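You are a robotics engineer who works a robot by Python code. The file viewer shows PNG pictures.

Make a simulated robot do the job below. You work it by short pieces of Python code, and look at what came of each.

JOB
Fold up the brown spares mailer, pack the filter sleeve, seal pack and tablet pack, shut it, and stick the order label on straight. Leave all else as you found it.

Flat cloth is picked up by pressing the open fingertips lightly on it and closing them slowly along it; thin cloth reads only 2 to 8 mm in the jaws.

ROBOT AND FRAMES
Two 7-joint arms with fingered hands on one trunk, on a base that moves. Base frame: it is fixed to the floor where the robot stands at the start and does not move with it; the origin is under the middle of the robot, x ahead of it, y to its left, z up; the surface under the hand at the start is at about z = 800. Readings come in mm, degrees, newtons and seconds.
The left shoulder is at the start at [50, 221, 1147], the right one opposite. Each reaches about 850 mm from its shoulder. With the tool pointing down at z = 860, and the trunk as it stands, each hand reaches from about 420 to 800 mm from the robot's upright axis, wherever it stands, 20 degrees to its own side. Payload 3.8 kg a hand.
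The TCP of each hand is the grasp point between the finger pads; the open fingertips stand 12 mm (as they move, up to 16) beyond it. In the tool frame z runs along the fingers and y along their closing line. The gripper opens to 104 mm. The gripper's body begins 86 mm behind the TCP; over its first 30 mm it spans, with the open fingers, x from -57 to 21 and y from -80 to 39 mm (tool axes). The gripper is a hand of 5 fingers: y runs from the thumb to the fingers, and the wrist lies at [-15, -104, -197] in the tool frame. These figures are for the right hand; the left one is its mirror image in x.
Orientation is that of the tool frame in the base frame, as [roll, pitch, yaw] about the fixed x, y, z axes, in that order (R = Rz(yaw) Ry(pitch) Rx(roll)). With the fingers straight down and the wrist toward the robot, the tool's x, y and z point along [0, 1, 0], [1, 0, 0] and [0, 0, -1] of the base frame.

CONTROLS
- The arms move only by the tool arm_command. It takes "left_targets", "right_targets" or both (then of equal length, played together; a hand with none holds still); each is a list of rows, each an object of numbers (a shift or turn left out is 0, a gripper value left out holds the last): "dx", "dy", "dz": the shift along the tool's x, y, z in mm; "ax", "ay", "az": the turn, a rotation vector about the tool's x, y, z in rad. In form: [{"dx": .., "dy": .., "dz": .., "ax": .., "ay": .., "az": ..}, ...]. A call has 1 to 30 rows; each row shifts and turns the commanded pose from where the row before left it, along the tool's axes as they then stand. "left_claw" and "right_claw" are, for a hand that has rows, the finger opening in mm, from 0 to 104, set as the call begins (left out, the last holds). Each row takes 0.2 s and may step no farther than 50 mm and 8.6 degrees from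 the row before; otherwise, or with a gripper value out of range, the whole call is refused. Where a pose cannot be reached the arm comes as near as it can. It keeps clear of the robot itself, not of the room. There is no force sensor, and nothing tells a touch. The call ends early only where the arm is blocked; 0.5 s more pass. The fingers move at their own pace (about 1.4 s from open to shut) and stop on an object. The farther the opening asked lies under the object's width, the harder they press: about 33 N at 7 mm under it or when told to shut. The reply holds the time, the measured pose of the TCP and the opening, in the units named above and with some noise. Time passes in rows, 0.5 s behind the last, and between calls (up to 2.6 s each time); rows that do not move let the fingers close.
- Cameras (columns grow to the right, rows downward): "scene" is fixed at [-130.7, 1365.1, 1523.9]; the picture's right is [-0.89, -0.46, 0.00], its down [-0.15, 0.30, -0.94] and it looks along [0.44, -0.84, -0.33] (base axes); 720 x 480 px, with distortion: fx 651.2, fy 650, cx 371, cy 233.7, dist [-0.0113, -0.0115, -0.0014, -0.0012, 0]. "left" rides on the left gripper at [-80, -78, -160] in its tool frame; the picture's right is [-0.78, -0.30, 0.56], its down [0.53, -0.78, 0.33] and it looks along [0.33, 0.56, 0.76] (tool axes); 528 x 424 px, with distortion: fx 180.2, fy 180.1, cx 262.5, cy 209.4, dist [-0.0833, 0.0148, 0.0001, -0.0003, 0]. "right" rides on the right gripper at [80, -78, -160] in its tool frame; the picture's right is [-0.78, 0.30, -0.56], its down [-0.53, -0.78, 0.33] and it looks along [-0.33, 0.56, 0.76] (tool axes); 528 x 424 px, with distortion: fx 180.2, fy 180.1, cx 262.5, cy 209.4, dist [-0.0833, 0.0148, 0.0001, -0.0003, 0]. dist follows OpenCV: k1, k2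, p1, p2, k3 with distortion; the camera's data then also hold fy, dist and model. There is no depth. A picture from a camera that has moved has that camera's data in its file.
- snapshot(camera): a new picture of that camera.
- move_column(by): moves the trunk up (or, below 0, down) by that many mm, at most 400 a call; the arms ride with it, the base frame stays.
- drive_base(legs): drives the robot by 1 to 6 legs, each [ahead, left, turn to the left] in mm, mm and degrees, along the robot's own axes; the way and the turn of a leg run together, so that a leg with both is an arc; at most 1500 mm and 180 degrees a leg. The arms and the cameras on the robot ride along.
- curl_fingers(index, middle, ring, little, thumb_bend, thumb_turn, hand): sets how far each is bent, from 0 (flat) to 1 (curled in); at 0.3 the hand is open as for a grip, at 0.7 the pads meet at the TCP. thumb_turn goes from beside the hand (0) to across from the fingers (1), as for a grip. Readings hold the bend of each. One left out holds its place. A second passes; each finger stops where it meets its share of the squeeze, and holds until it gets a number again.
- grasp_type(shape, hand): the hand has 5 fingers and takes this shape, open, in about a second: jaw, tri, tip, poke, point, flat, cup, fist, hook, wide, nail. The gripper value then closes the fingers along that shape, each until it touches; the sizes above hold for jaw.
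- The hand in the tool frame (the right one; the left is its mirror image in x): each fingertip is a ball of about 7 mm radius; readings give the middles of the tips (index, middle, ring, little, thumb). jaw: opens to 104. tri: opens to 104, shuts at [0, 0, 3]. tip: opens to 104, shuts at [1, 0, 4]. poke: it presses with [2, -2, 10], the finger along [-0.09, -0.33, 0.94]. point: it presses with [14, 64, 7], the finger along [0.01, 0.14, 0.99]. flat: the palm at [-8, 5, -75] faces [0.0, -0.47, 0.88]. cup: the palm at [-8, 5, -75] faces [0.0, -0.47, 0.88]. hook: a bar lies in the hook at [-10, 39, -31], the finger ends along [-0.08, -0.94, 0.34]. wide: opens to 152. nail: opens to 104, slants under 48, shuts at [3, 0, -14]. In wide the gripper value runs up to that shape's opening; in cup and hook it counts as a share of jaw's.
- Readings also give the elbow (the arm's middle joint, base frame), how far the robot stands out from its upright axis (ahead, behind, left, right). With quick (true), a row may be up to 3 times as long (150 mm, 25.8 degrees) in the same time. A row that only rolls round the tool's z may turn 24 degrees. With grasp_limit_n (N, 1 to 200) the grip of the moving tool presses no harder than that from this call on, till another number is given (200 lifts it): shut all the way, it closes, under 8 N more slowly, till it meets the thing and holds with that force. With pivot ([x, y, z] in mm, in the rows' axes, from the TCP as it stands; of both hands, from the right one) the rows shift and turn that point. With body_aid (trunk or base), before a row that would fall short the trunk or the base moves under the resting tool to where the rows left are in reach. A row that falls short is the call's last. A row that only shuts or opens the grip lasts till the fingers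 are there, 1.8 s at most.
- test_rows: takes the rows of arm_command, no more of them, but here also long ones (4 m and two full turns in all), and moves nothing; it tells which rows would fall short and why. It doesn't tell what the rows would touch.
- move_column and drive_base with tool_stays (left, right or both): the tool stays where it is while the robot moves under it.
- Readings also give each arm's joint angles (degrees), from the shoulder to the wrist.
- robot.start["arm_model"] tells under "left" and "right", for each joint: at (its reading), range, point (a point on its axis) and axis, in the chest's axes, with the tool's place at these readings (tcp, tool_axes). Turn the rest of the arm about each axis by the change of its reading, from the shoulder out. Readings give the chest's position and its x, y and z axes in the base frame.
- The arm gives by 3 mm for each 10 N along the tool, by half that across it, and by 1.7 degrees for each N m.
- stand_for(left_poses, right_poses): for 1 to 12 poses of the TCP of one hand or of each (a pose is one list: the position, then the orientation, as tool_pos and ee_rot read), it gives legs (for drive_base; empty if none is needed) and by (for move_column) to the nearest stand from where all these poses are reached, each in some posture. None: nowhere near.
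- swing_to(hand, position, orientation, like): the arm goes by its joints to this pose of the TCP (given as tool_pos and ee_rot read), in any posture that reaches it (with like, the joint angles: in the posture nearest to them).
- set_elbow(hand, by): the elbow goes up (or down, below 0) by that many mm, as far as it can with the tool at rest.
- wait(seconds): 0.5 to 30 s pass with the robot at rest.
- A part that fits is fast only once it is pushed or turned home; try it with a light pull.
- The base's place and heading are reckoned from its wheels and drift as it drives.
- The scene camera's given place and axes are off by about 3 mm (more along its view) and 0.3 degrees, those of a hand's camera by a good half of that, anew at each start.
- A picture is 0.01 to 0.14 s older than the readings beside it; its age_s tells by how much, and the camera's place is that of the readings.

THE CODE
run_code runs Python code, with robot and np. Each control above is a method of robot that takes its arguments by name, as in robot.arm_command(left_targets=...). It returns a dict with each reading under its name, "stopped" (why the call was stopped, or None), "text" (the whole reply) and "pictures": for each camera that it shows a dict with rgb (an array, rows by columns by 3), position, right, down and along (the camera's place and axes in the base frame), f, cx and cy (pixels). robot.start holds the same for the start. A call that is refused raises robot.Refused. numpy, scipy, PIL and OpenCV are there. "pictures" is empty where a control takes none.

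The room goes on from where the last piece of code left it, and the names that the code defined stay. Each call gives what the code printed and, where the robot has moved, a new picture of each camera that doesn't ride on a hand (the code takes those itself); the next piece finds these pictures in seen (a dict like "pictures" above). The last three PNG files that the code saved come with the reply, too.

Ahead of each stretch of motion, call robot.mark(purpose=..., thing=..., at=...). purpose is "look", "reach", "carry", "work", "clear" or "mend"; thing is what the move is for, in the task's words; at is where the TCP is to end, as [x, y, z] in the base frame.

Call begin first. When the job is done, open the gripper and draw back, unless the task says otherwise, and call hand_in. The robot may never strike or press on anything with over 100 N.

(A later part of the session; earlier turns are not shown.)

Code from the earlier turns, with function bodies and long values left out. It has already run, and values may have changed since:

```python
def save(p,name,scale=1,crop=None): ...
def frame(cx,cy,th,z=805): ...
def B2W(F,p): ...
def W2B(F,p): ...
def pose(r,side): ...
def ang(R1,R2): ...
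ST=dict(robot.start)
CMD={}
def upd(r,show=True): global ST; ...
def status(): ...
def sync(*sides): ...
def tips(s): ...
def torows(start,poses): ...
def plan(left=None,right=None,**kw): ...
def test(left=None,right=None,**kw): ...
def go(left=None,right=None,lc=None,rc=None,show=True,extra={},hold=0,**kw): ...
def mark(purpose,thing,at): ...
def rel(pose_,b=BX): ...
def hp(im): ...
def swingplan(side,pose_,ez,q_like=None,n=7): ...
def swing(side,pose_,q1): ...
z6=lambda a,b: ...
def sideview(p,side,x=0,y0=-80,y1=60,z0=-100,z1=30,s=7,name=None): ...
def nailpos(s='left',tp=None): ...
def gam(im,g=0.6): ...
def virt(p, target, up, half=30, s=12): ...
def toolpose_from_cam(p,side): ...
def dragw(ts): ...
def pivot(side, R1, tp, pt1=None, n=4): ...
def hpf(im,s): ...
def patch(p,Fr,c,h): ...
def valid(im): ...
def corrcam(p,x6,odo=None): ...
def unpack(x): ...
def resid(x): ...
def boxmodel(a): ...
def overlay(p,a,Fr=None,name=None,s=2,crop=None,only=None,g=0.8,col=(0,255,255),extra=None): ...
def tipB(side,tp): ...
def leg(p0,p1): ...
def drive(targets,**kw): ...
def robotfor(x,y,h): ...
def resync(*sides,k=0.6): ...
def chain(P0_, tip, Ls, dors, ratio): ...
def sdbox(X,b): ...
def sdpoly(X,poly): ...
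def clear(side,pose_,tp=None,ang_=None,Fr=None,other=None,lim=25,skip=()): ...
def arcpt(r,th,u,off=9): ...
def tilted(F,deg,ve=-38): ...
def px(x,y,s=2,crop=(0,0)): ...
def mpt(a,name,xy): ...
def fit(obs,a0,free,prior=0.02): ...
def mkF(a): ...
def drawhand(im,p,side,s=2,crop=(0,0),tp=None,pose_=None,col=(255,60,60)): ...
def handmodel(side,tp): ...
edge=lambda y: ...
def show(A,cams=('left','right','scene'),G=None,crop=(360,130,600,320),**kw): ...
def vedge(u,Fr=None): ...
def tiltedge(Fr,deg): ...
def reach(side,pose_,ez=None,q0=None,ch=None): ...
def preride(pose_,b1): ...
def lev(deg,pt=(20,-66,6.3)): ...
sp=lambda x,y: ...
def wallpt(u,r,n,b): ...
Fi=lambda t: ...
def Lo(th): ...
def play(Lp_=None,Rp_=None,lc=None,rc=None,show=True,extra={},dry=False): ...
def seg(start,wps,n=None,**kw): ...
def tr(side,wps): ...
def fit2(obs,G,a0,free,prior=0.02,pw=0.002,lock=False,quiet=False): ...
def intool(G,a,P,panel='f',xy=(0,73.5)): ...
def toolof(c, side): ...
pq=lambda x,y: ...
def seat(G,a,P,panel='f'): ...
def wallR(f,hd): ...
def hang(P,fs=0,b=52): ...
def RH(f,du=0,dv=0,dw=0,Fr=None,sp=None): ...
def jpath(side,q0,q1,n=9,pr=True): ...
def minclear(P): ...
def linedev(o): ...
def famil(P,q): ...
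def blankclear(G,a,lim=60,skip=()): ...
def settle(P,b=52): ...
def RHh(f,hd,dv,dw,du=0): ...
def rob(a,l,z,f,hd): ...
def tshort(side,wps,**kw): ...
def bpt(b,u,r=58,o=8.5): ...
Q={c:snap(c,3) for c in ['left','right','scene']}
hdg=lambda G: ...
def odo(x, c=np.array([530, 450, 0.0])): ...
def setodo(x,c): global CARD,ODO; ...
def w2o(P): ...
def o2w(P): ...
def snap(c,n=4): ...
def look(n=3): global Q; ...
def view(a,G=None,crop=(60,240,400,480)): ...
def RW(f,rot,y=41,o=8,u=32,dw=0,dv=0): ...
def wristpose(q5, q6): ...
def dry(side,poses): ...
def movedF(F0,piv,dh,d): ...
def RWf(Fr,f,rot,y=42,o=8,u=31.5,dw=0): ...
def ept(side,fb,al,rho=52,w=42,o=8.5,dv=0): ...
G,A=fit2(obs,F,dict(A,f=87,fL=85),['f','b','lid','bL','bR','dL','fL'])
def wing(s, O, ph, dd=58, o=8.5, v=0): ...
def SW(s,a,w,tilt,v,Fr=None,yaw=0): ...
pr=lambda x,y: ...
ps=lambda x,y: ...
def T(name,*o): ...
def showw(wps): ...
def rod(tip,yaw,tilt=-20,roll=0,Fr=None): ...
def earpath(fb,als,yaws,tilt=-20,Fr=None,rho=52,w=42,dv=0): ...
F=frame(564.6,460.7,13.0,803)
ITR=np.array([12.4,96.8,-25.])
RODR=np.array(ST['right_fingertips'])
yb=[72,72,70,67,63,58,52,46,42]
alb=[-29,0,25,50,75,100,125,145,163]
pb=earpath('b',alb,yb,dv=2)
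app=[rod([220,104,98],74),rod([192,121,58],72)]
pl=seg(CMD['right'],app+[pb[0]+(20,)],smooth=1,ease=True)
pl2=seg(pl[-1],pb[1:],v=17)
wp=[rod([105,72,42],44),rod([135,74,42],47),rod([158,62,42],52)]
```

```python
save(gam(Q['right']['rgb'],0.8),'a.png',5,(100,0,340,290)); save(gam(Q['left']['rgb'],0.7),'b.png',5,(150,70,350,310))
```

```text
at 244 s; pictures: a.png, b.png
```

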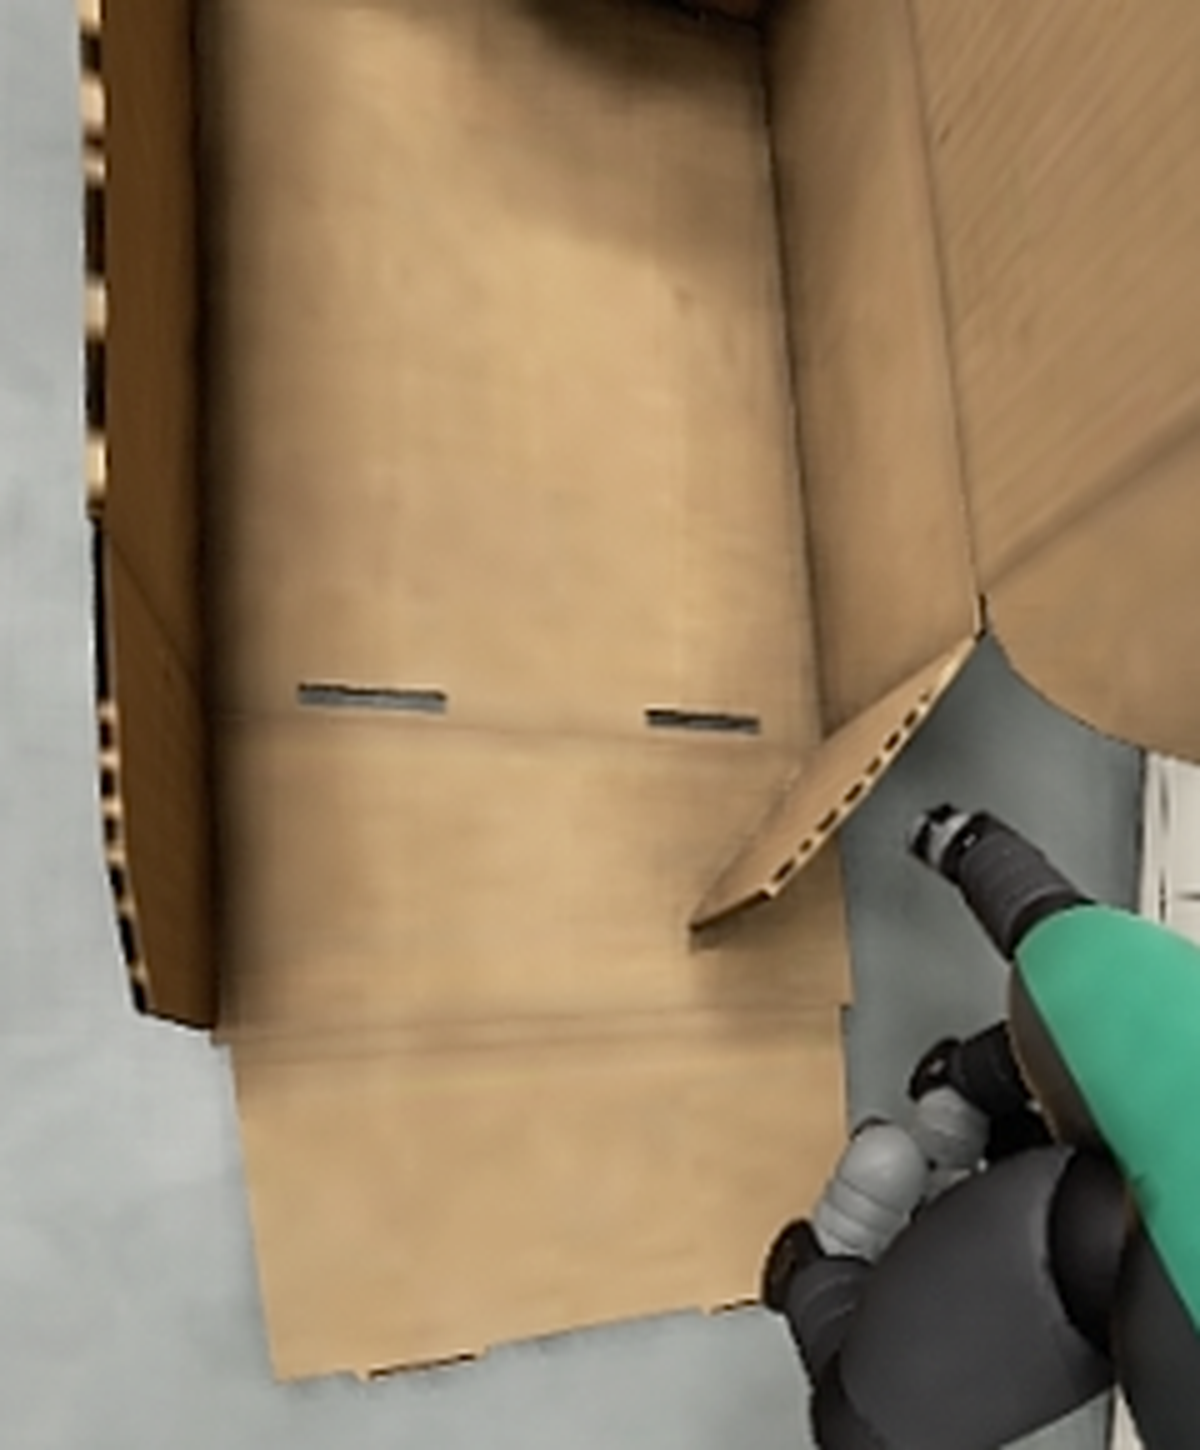

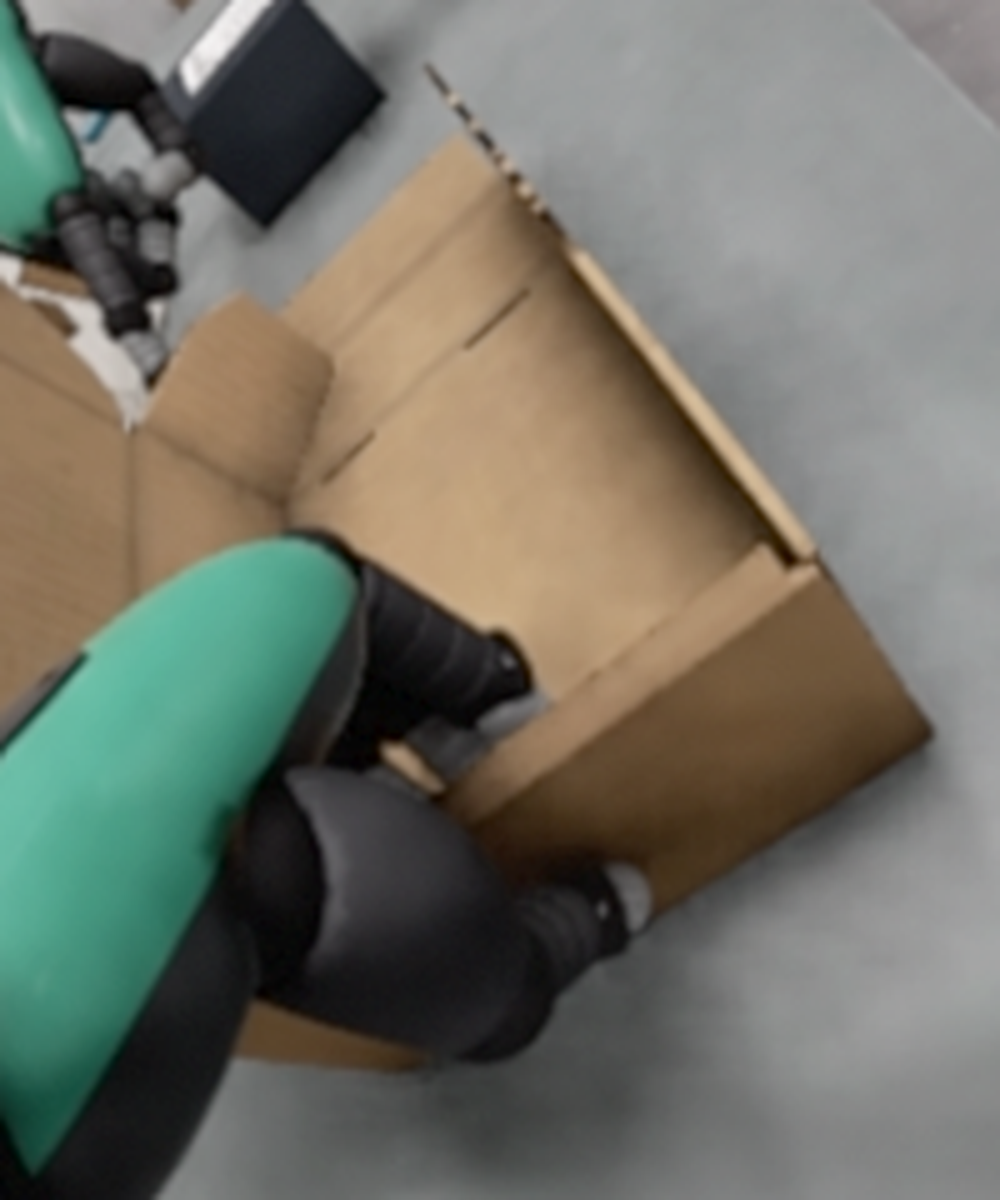

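```python
r_,l_,s_=Q['right'],Q['left'],Q['scene']
ca=(100,0);cc=(150,70)
obsR=[(r_,px(298,694,5,ca),'base',(116.5,-57)),(r_,px(445,703,5,ca),'base',(116.5,-25)),(r_,px(646,717,5,ca),'base',(116.5,25)),(r_,px(760,724,5,ca),'base',(116.5,57)),
(r_,px(277,1381,5,ca),'iR',(-73,71)),(r_,px(213,1043,5,ca),'sR',(-78.5,73.5)),(r_,px(853,1003,5,ca),'sR',(78.5,73.5)),(r_,px(822,738,5,ca),'base',(120,78.5)),(r_,px(978,632,5,ca),'b',(120,73.5)),(r_,px(770,895,5,ca),'bR',(56,74)),(r_,px(692,930,5,ca),'bR',(3,74)),(r_,px(108,520,5,ca),'f',(120,73.5)),(r_,px(148,1013,5,ca),'fR',(56,74)),(r_,px(217,1028,5,ca),'fR',(3,74))]
obsL=[(l_,px(933,735,5,cc),'base',(-123,-79.5)),(l_,px(528,291,5,cc),'base',(116.5,-57)),(l_,px(467,349,5,cc),'base',(116.5,-25)),(l_,px(374,436,5,cc),'base',(116.5,25)),(l_,px(326,480,5,cc),'base',(116.5,57)),(l_,px(463,131,5,cc),'iR',(-73,71)),(l_,px(810,555,5,cc),'f',(-120,73.5)),(l_,px(576,255,5,cc),'f',(-11,73.5)),(l_,px(243,291,5,cc),'bR',(56,74)),(l_,px(333,364,5,cc),'bR',(3,74)),(l_,px(287,507,5,cc),'base',(120,78.5))]
A['bR']=55
G,a=fit2(obsR,F,A,['b','bR','f','fR','sR'],lock=False); print(hdg(G),W2B(F,G['O']))
G1,a1=fit2(obsL,F,A,['f','bR','sR'],lock=False); print(hdg(G1),W2B(F,G1['O']))
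G2,a2=fit2(obsR+obsL,F,A,['b','bR','f','fR','sR'],lock=False); print(hdg(G2),W2B(F,G2['O']))
for g in (G,G1,G2): print(B2W(g,np.array([[-121,-78,0],[-121,78,0],[121,-78,0],[121,78,0]]))[:,2].round(1))
```

```text
O [548.8 457.9 806.1] rot [ 0.7 -0.2 -1.5] {'b': 88.0, 'bR': 40.4, 'f': 90.4, 'fR': -0.5, 'sR': 0.9} res [ 0.9  0.2  0.2 -0.  -0.3 -0.3 -0.7  0.  -0.1  0.3  0.8 -1.4 -0.6 -1.   0.9  0.7  0.6 -0.7 -0.1  0.2 -0.9  1.  -0.4 -0.   0.6 -0.  -1.   0.6]
11.536316404206103 [ -0.8 -16.    3.1]
O [548.6 459.2 800.3] rot [ 0.  -0.1 -1.9] {'f': 88.4, 'bR': 39.9, 'sR': -0.2} res [-0.  -0.2  0.1  0.5  0.1  0.1  0.7 -0.6 -0.4  0.6 -0.2  0.2 -0.3  0.2  0.4 -0.3 -1.5 -0.7  0.4 -0.4  0.4  0.7]
11.063505138041169 [ -2.2 -15.9  -2.7]
O [548.9 458.7 800.6] rot [-0.  -0.7 -1.5] {'b': 87.0, 'bR': 39.8, 'f': 89.5, 'fR': -0.3, 'sR': 0.7} res [ 1.3  0.9  0.1  0.6 -0.9  0.3 -1.6  0.5 -0.1 -1.1  1.3 -2.  -1.4 -1.3 -0.1  1.1 -0.7 -0.7  0.1 -0.4 -0.9  1.  -1.   0.6  0.2 -1.6 -0.3 -0.   0.1 -1.  -0.5
  0.6 -0.6  0.2  0.  -0.7 -1.2  0.5 -1.7 -0.2 -0.5  0.  -0.2  0.2 -2.2 -0.9 -0.5 -0.4 -0.5  0.6]
11.456889646273254 [ -1.6 -15.7  -2.4]
[806.9 808.  804.3 805.3]
[800.  800.5 800.1 800.5]
[799.2 801.2 800.  802. ]
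at 244 s; pictures: none, as the robot has not moved
```

```python
F=frame(548.8,458.3,11.4,803); A.update(b=87.5,bR=40,f=89.3,fR=0)
def errs(side):
    p,R=pose(ST,side); c=CMD[side]; return np.linalg.norm(p-c[0]),ang(R,c[1])
resync('left',k=0.8)
Ld=(CMD['left'][0]-[0,0,2.0],CMD['left'][1])
print(W2B(F,CMD['right'][0]+CMD['right'][1]@ITR))
alb=[38,58,80,102]; pb=earpath('b',alb,[56,58,57,55],dv=2,w=44)
pb2=earpath('b',[122,143,162],[51,46,42],dv=2,w=44)
pl=seg(CMD['right'],pb,v=15)
mark('work','brown spares mailer: right back ear',pb2[-1][0])
play([Ld]*len(pl),pl)
e=errs('right'); print(e, ST['right_fingertips'][0])
look(1); view({**A,'bR':102})
```

```text
[157.   82.4  42. ]
left box [-119.8   -4.3   30.1] err [0.4 0.2 1.7] aerr [ 0.   0.  -0.1] w 10.1 elbow [208.1, 775.9, 971.6] q [ 48.  37. -38.  91.  85. -84. -60.]
right box [206.2 -16.8  54.5] err [0.1 2.3 0.9] aerr [0.1 0.2 0.1] w 84.3 elbow [373.4, -35.5, 1141.0] q [  99.   57. -101.  103.   91.  -63.  -10.]
(np.float64(2.423922013812262), np.float64(0.22360677504511356)) [14.5, 96.1, -25.4]
at 246 s; pictures: scene, a.png, b.png, c.png
```

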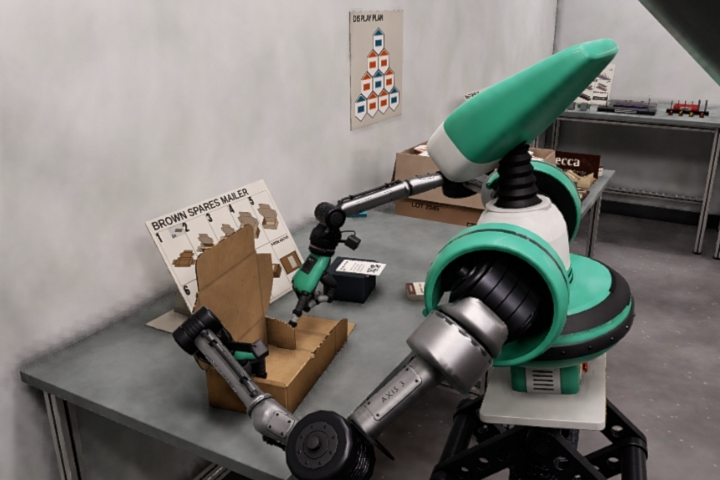

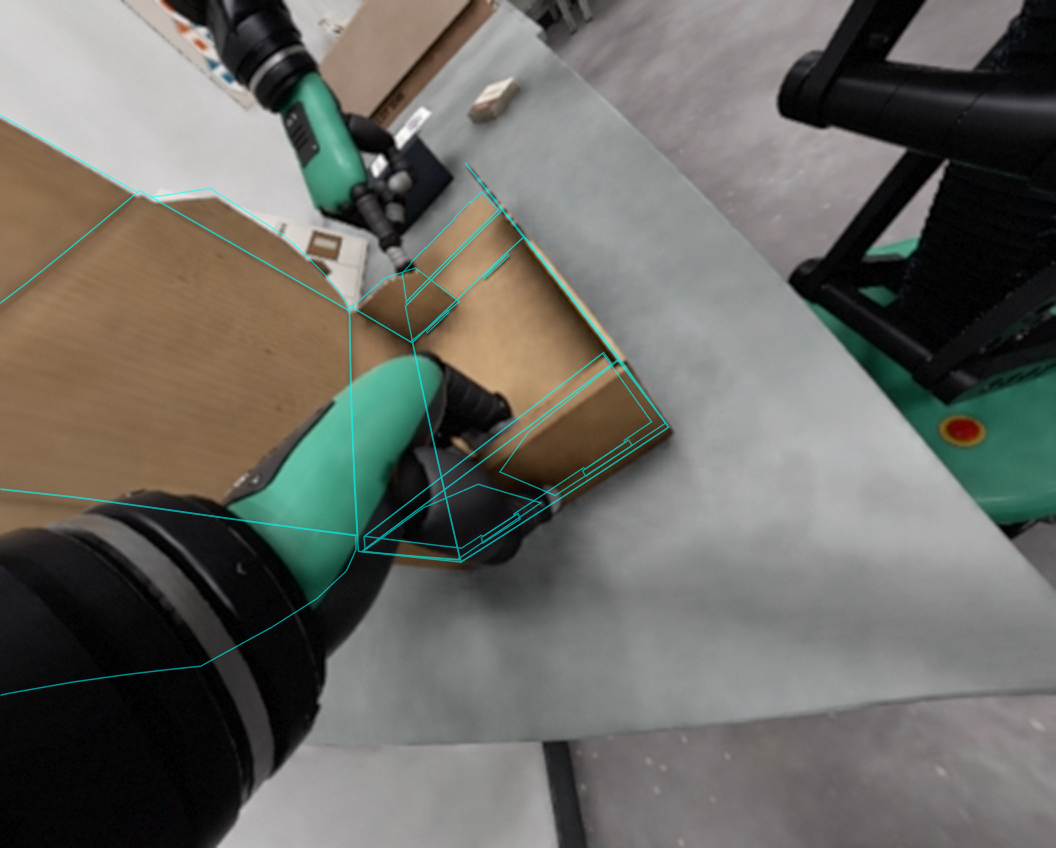

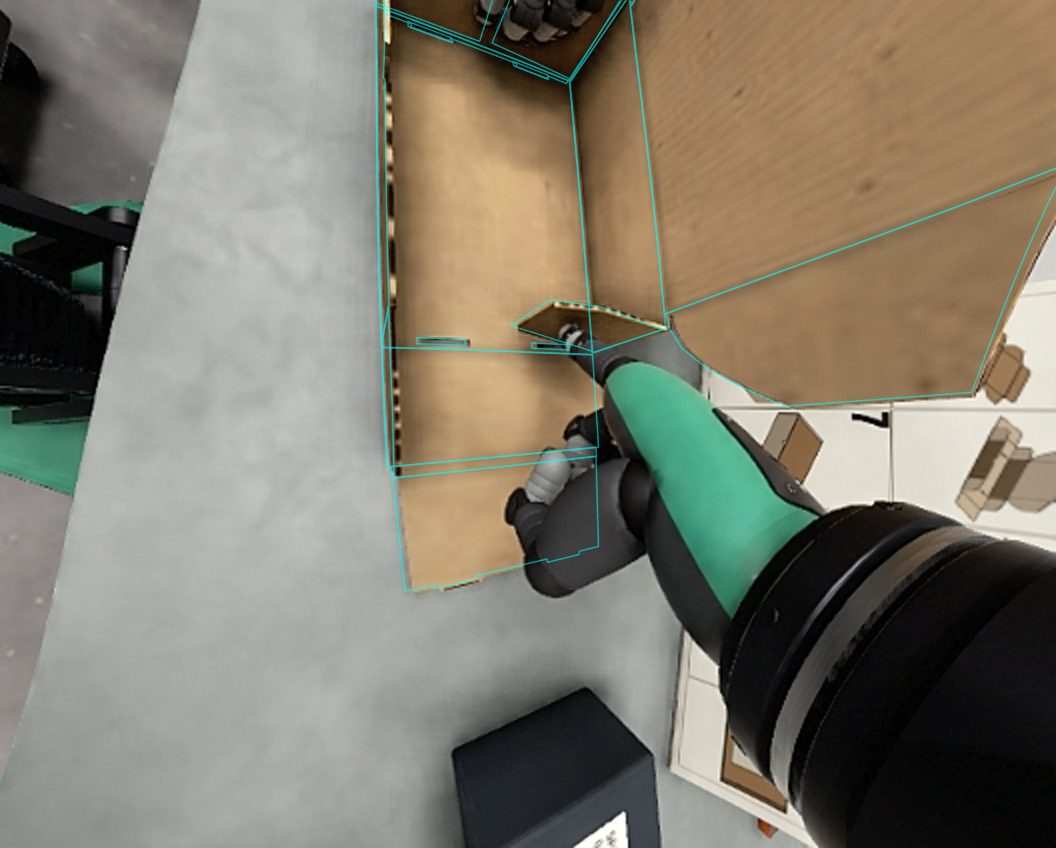

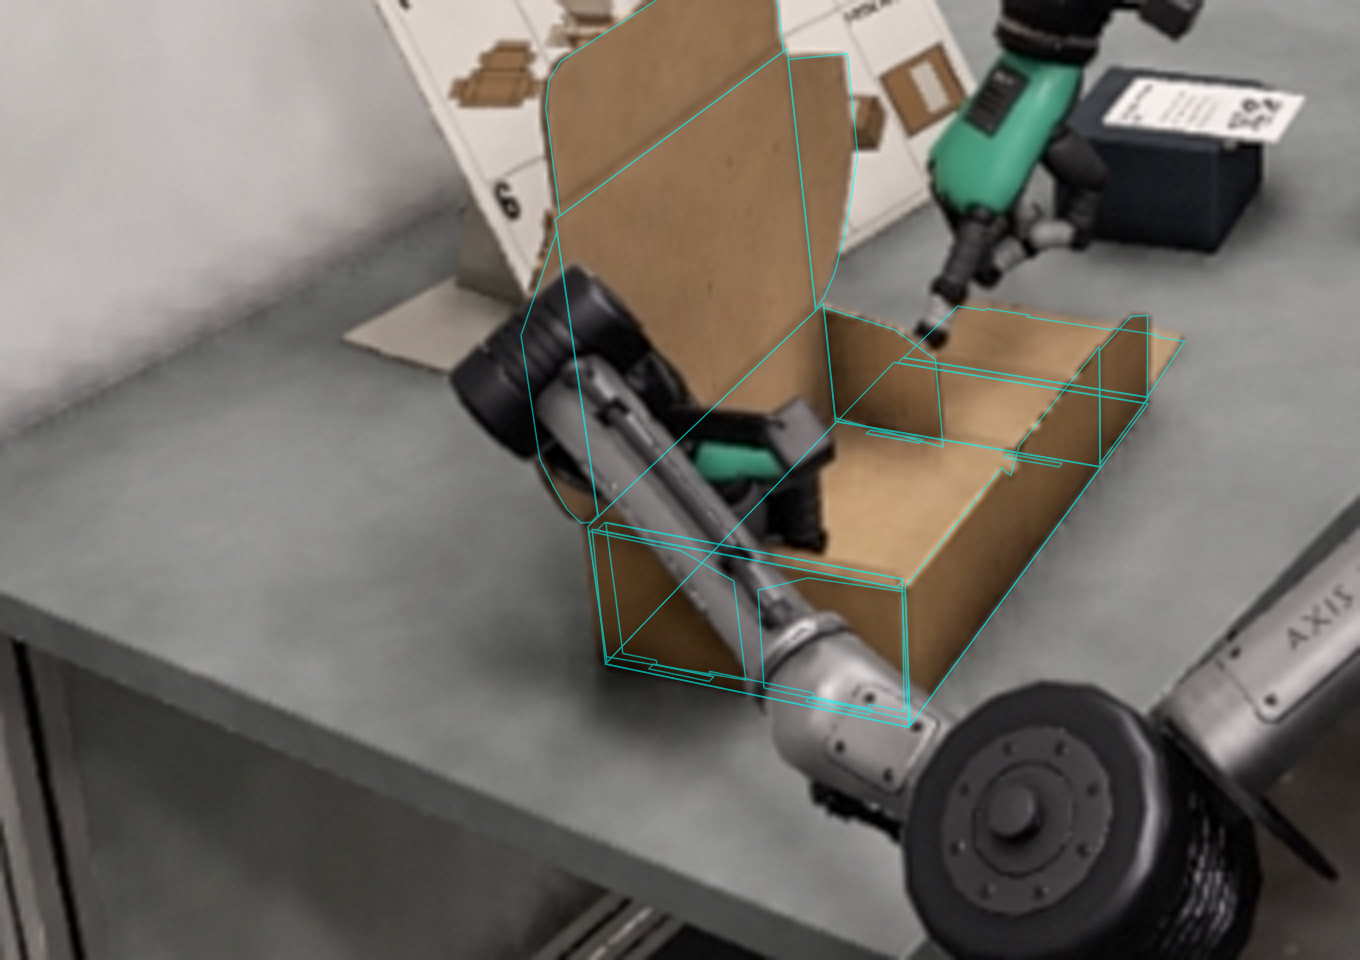

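```python
pl=seg(CMD['right'],pb2,v=15)
play(None,pl,show=False); e=errs('right'); print(e,ST['right_fingertips'][0])
Q1={'right':snap('right',1)}; overlay(Q1['right'],{**A,'bR':162},F,'d.png')
pf0=earpath('f',[-15],[55],dv=1,w=44)[0]
back=[w+(19,) for w in earpath('b',[130,100],[48,52],dv=2,w=45,rho=50)]+[rod([150,10,60],54),rod([172,-55,100],55),rod([176,-98,92],55),pf0+(22,)]
pl=seg(CMD['right'],back,smooth=1)
for p in pl: print(W2B(F,p[0]+p[1]@ITR).round(),clear('right',p,RODR,{**A,'bR':85},F,lim=14,skip=('bR',)))
print(dry('right',pl))
```

```text
(np.float64(0.787537316829616), np.float64(0.1414213472624349)) [0.3, 99.7, -28.6]
[82. 49. 44.] 
[94. 39. 45.] 
[110.  31.  46.] 
[130.  20.  52.] 
[149.   0.  65.] 
[162. -26.  82.] 
[170. -56.  94.] 
[174. -83.  91.] 
[173. -97.  75.] fR:index 11
[ 170. -100.   57.] fR:index 13
[ 168. -101.   44.] fR:index 14
every row is in reach
at 248 s; pictures: scene, d.png
```

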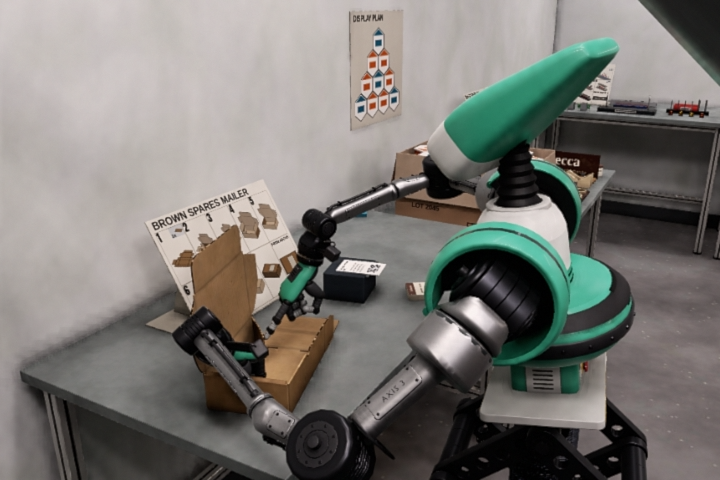

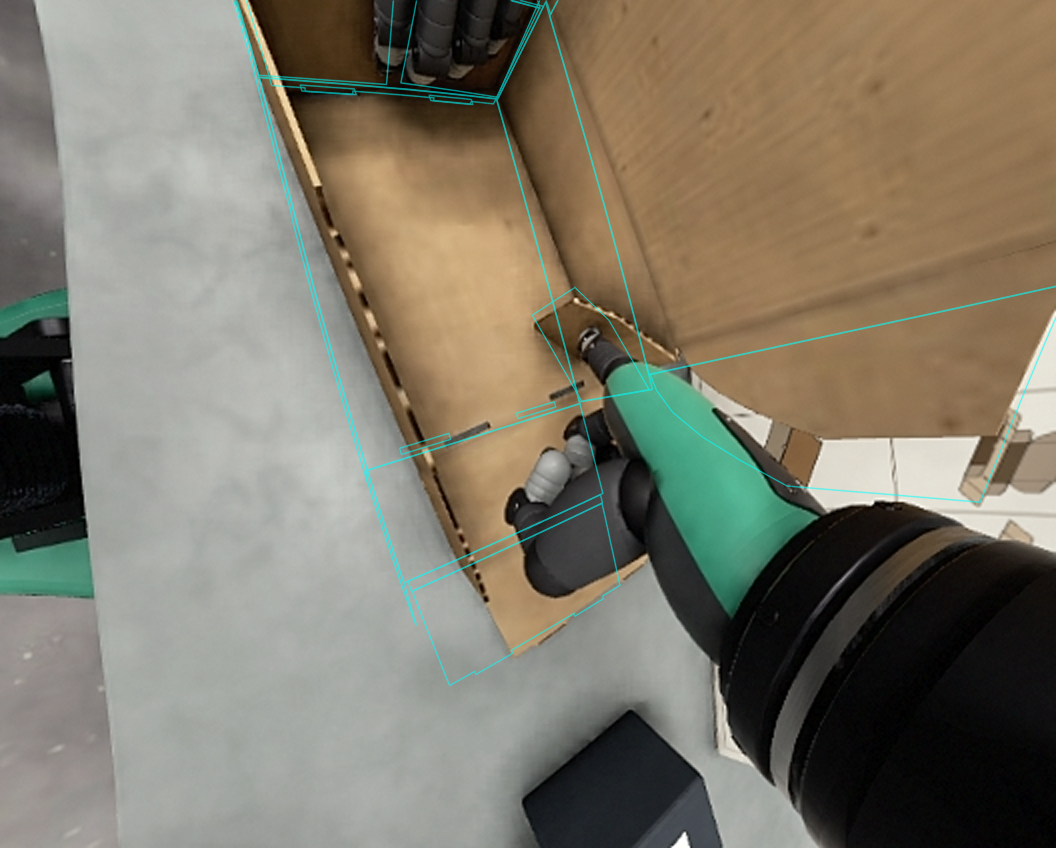

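```python
look(3)
save(gam(Q['right']['rgb'],0.8),'a.png',5,(130,30,360,340)); save(gam(Q['left']['rgb'],0.7),'b.png',5,(150,70,350,310))
```

```text
at 248 s; pictures: a.png, b.png
```

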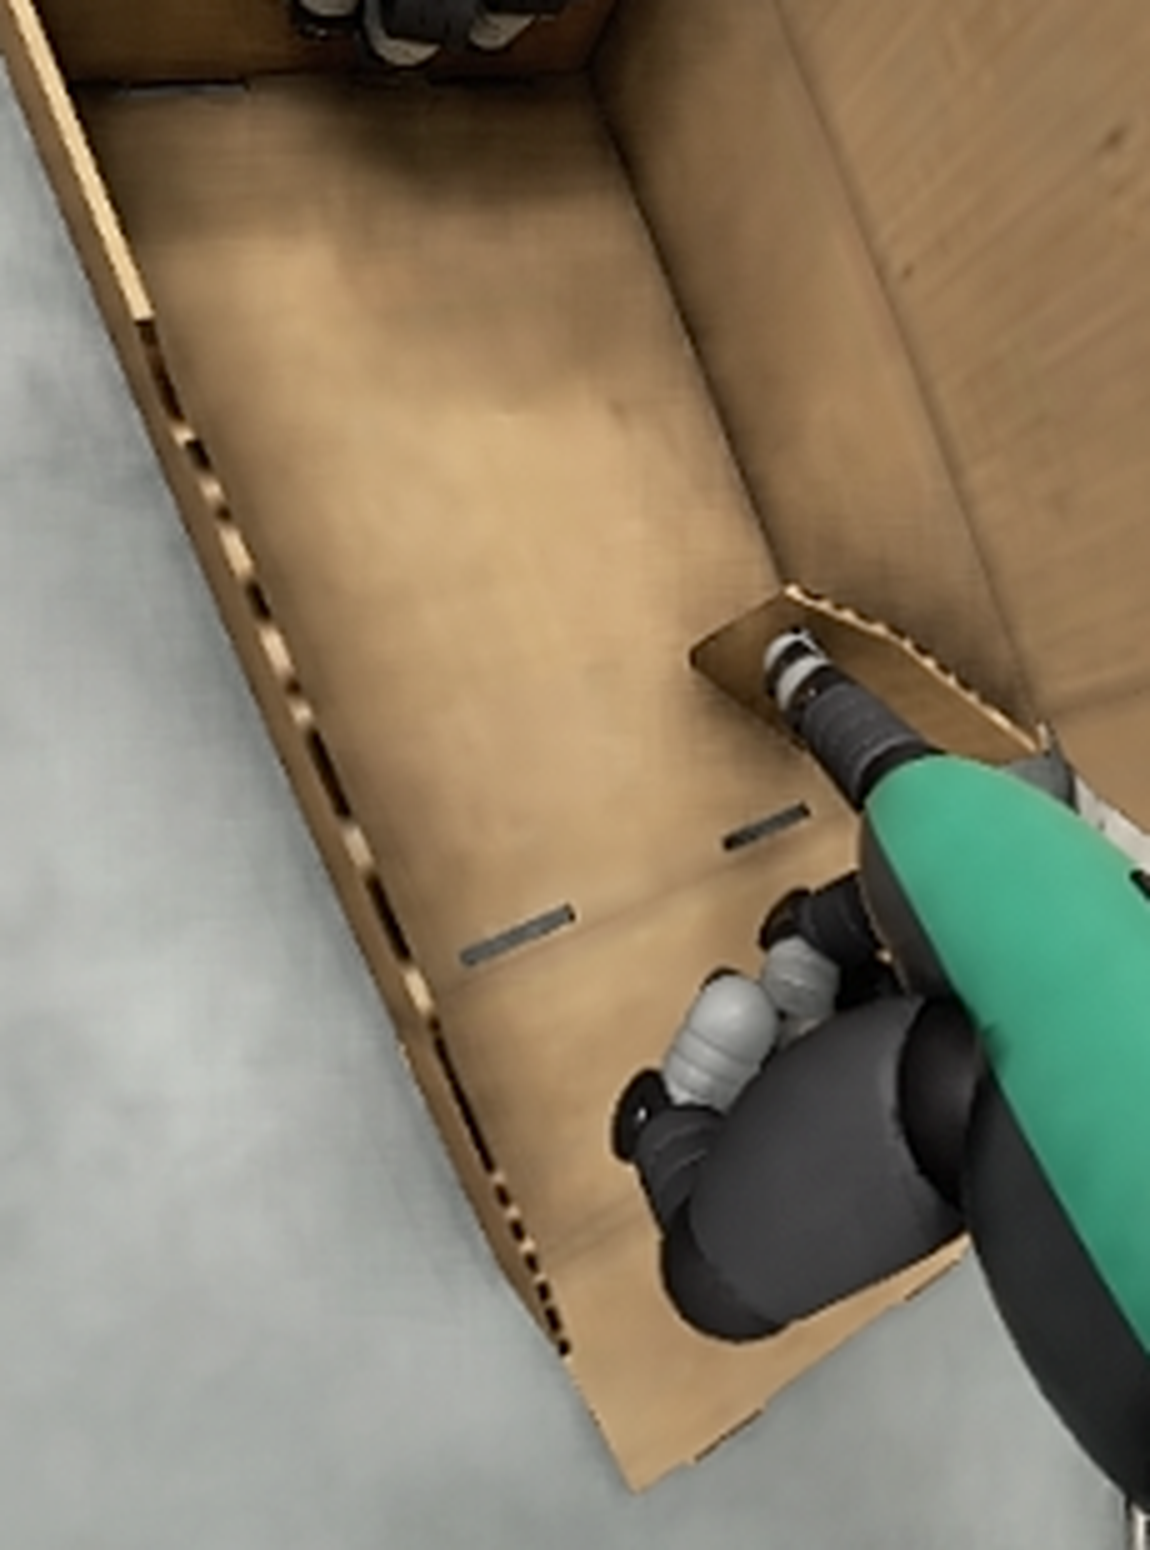

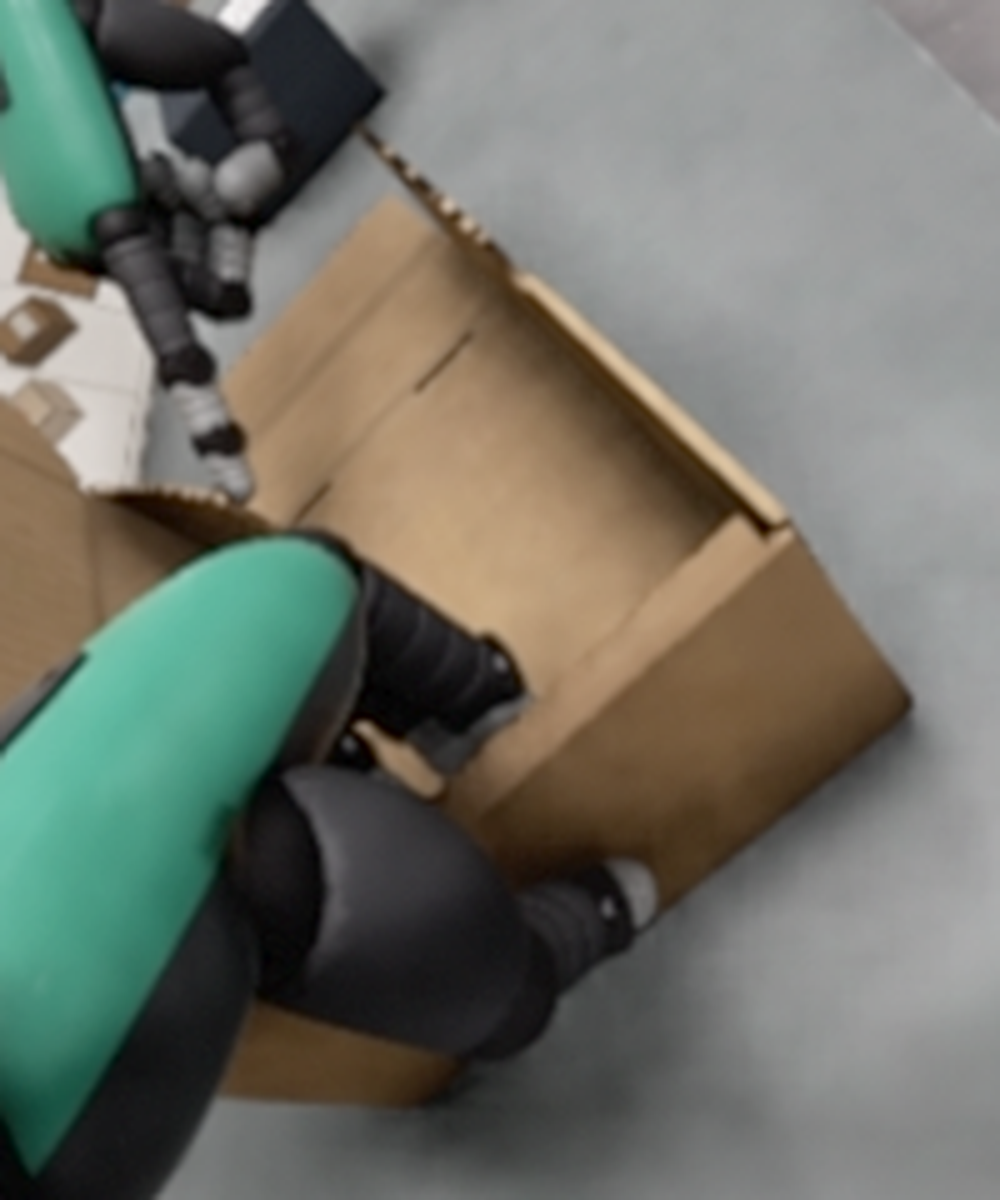

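```python
r_,l_=Q['right'],Q['left']
ca=(130,30)
obsR=[(r_,px(463,960,5,ca),'base',(116.5,-57)),(r_,px(574,912,5,ca),'base',(116.5,-25)),(r_,px(726,846,5,ca),'base',(116.5,25)),(r_,px(808,809,5,ca),'base',(116.5,57)),
(r_,px(637,1492,5,ca),'iR',(-73,71)),(r_,px(1043,748,5,ca),'b',(120,73.5)),(r_,px(790,590,5,ca),'bR',(56,74)),(r_,px(691,660,5,ca),'bR',(3,74)),(r_,px(143,318,5,ca),'f',(-11,73.5)),(r_,px(566,1352,5,ca),'fR',(56,74)),(r_,px(247,84,5,ca),'base',(-116,-25)),(r_,px(118,94,5,ca),'base',(-116,-57))]
obsL=[(l_,px(912,705,5,cc),'base',(-123,-79.5)),(l_,px(472,333,5,cc),'base',(116.5,-57)),(l_,px(416,391,5,cc),'base',(116.5,-25)),(l_,px(329,484,5,cc),'base',(116.5,25)),(l_,px(394,197,5,cc),'iR',(-73,71)),(l_,px(783,521,5,cc),'f',(-120,73.5)),(l_,px(522,279,5,cc),'f',(-11,73.5))]
G,a=fit2(obsR,F,{**A,'bR':135},['b','bR','f','fR'],lock=True); print(hdg(G),W2B(F,G['O']))
G1,a1=fit2(obsL,F,A,['f'],lock=True); print(hdg(G1),W2B(F,G1['O']))
print(W2B(G,pose(ST,'right')[0]+pose(ST,'right')[1]@np.array(ST['right_fingertips'][0])), W2B(G,CMD['right'][0]+CMD['right'][1]@ITR)); status(); print(ST['left_bend'])
```

```text
O [563.4 463.2 803. ] rot [-0.  -0.   6.6] {'b': 88.1, 'bR': 142.3, 'f': 87.8, 'fR': -0.8} res [ 0.8 -0.3  0.1 -0.2 -0.8 -0.  -0.7  0.1 -0.2 -0.9  0.5  0.7  0.1  0.2 -1.2 -0.7 -0.1 -0.4  0.4  0.7  0.1  1.  -0.   0. ]
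18.03023313817233 [-1.9 15.3  0. ]
O [560.6 465.9 803. ] rot [ 0.  -0.   6.4] {'f': 88.5} res [ 0.8  0.5 -0.3  0.3 -0.4  0.6  0.4 -0.3 -0.5 -0.9 -0.4 -0.  -0.2 -1.3]
17.833332675976855 [-5.1 13.1 -0. ]
[87.2 43.1 46. ] [79.4 32.1 43.9]
left box [-120.2   -4.4   31.3] err [-0.   0.1  2.9] aerr [0. 0. 0.] w 10.5 elbow [209.2, 777.1, 971.5] q [ 48.  37. -38.  91.  85. -83. -60.]
right box [149.2  -8.5  53.5] err [ 0.2  0.8 -0.1] aerr [-0.  -0.1 -0. ] w 86.9 elbow [398.6, -2.7, 1142.8] q [  99.   48. -102.  102.   84.  -62.   13.]
[0.71, 0.71, 0.71, 0.7, 0.65, 0.99]
at 248 s; pictures: none, as the robot has not moved
```

```python
F=frame(563.0,463.6,18.0,803); A.update(b=88,f=88,bR=142,fR=-0.8)
Ld=(CMD['left'][0]-[0,0,3.5],CMD['left'][1])
wp=earpath('b',[150,163,176],[29,23,18],dv=2,w=44,rho=52)
for al,p in zip([150,163,172],wp): print(reach('right',p),clear('right',p,RODR,{**A,'bR':al},F,other=(pose(ST,'left'),None),lim=20))
pl=seg(CMD['right'],wp,v=10,wv=4)
play([Ld]*(len(pl)+1),[CMD['right']]+pl)
print(ST['right_fingertips'][0],tips('right')[0])
look(2); view({**A,'bR':172})
```

```text
q [  99   46 -102  101   82  -63   21] e 0/0 el [ 405.    8. 1143.] bR:index -1
q [  99   43 -102  101   80  -64   30] e 0/0 el [ 411.   19. 1143.] b:index 14 | bR:index -1
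q [  99   41 -102   99   79  -65   36] e 0/0 el [ 417.   31. 1143.] b:index 3 | bR:index -5 | lid:index 17
left box [-118.4   -6.2   29.6] err [ 0.9 -0.4  4.7] aerr [ 0.1 -0.1  0.1] w 10.4 elbow [206.9, 781.3, 967.5] q [ 48.  37. -38.  91.  85. -83. -59.]
right box [110.8 -20.9  54.6] err [-0.5  1.6  1. ] aerr [0.2 0.1 0.2] w 90.3 elbow [417.8, 35.6, 1147.6] q [ 101.   41. -103.   99.   80.  -64.   36.]
[8.5, 104.5, -35.8] [68.2 81.4 52.9]
at 250 s; pictures: scene, a.png, b.png, c.png
```

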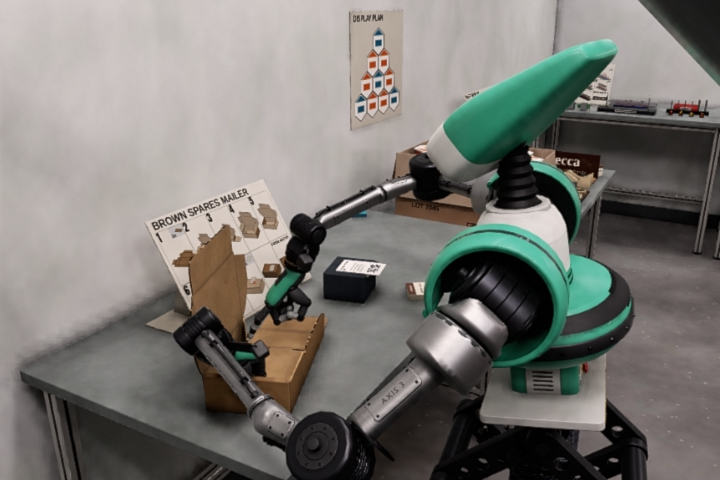

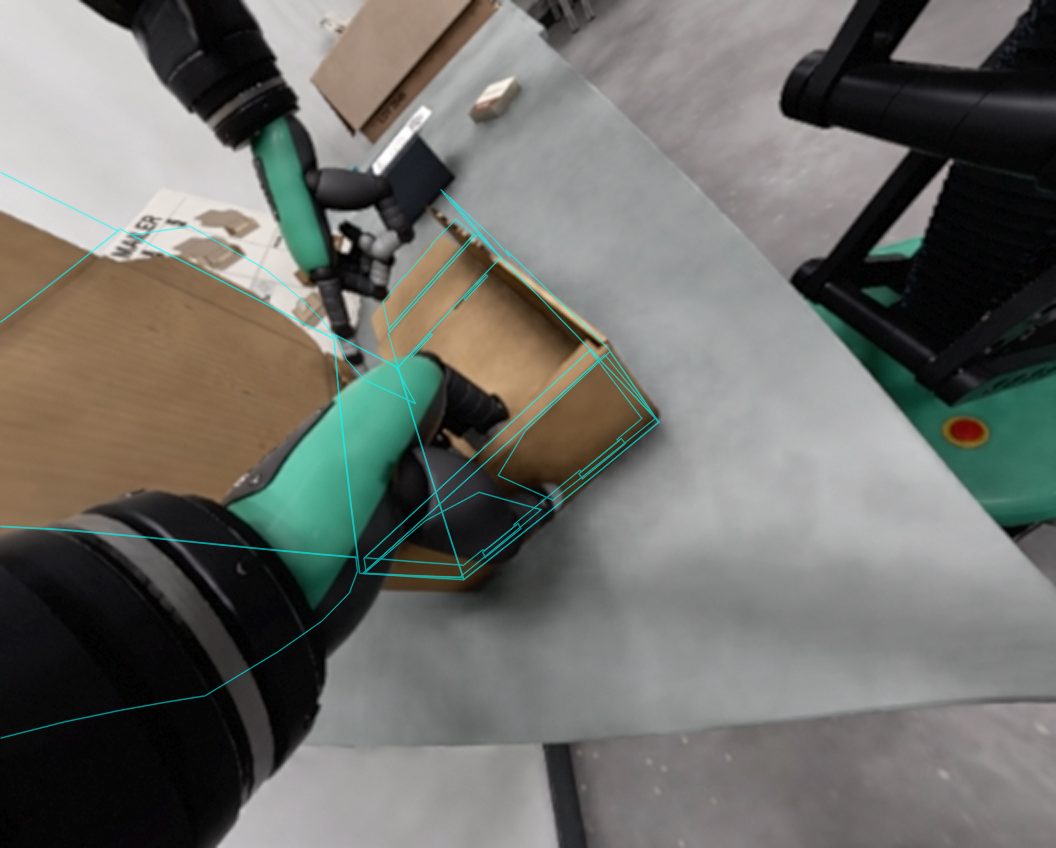

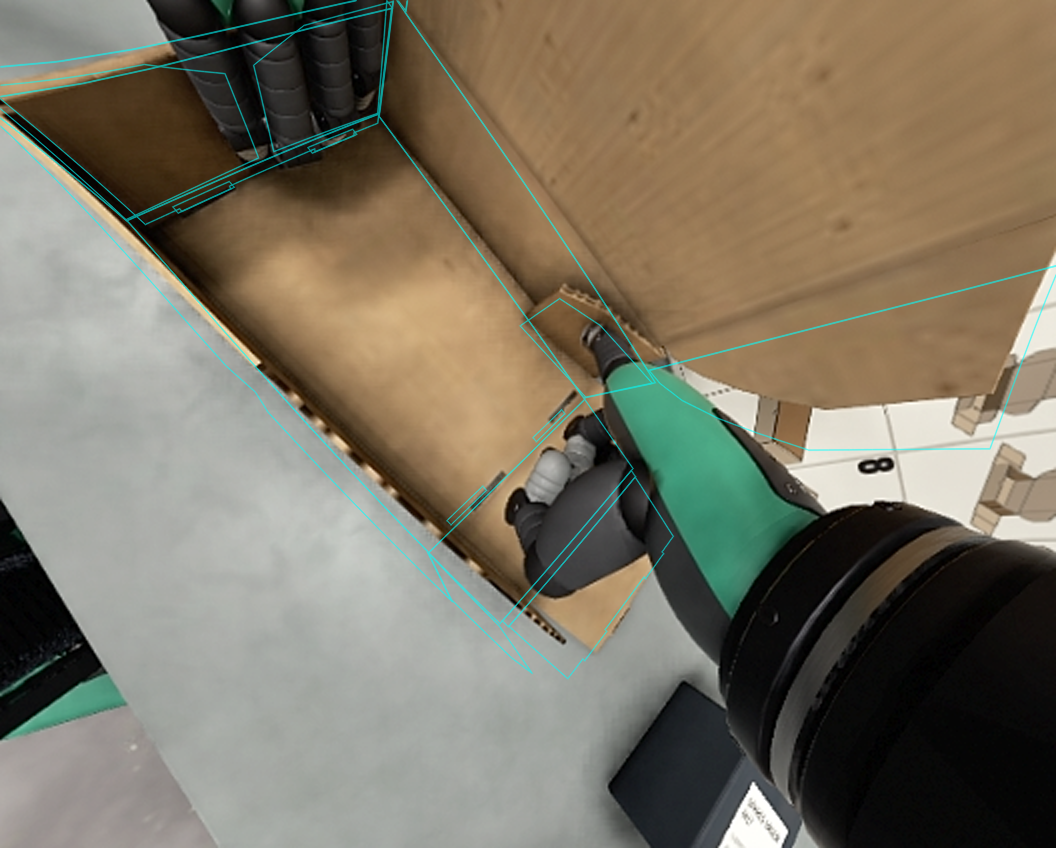

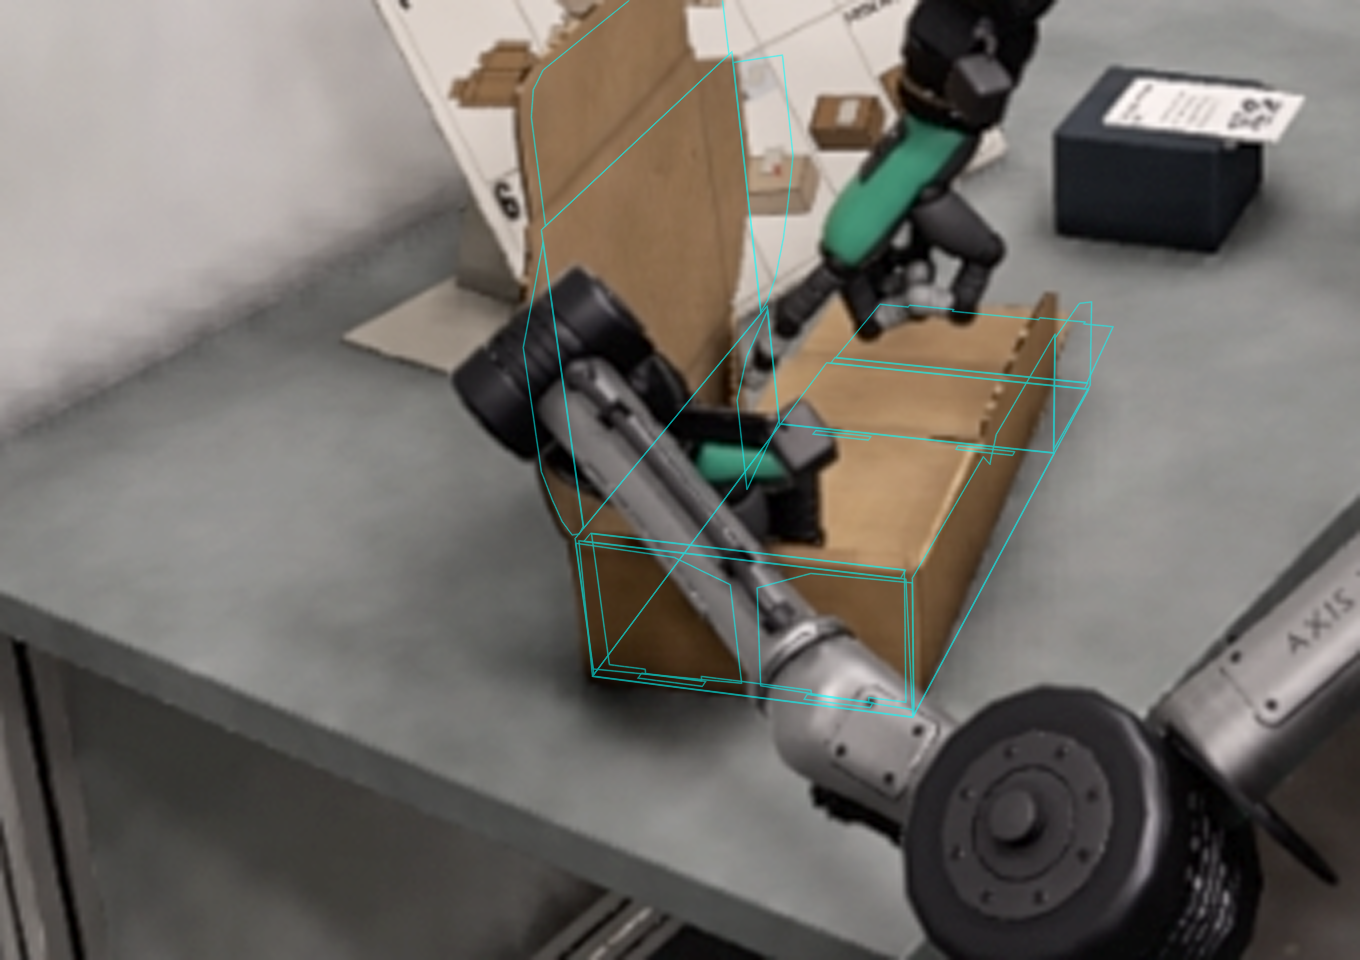

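```python
F=movedF(F,np.array([-119,-6,0.]),2.0,(0,0)); print(F['O'],hdg(F))
back=[w+(15,) for w in earpath('b',[150,122,95],[25,32,40],dv=2,w=45,rho=50)]+[rod([152,5,62],44),rod([176,-55,102],45)]
mark('reach','brown spares mailer: right front ear',earpath('f',[-15],[45],dv=1,w=44)[0][0])
pl=seg(CMD['right'],back,smooth=1); print(dry('right',pl))
play(None,pl)
print(ST['right_fingertips'][0],tips('right')[0])
look(3); view({**A,'bR':88}); save(gam(Q['right']['rgb'],0.8),'a.png',4,(130,60,420,340)); save(gam(Q['left']['rgb'],0.7),'b.png',5,(150,70,350,310))
```

```text
[566.9 465.2 803. ] 20.0
every row is in reach
left box [-118.4   -6.4   29.6] err [ 0.9 -0.5  4.7] aerr [ 0.1 -0.   0.1] w 10.4 elbow [206.9, 781.3, 967.5] q [ 48.  37. -38.  91.  85. -83. -59.]
right box [ 255.1 -115.9  112.2] err [-0.   0.7  0.6] aerr [ 0.4 -0.  -0.1] w 83.4 elbow [319.3, -85.5, 1152.6] q [ 106.   71. -100.  113.   95.  -70.  -14.]
[12.5, 96.2, -24.2] [176.6 -54.8 102.5]
at 253 s; pictures: scene, c.png, a.png, b.png
```

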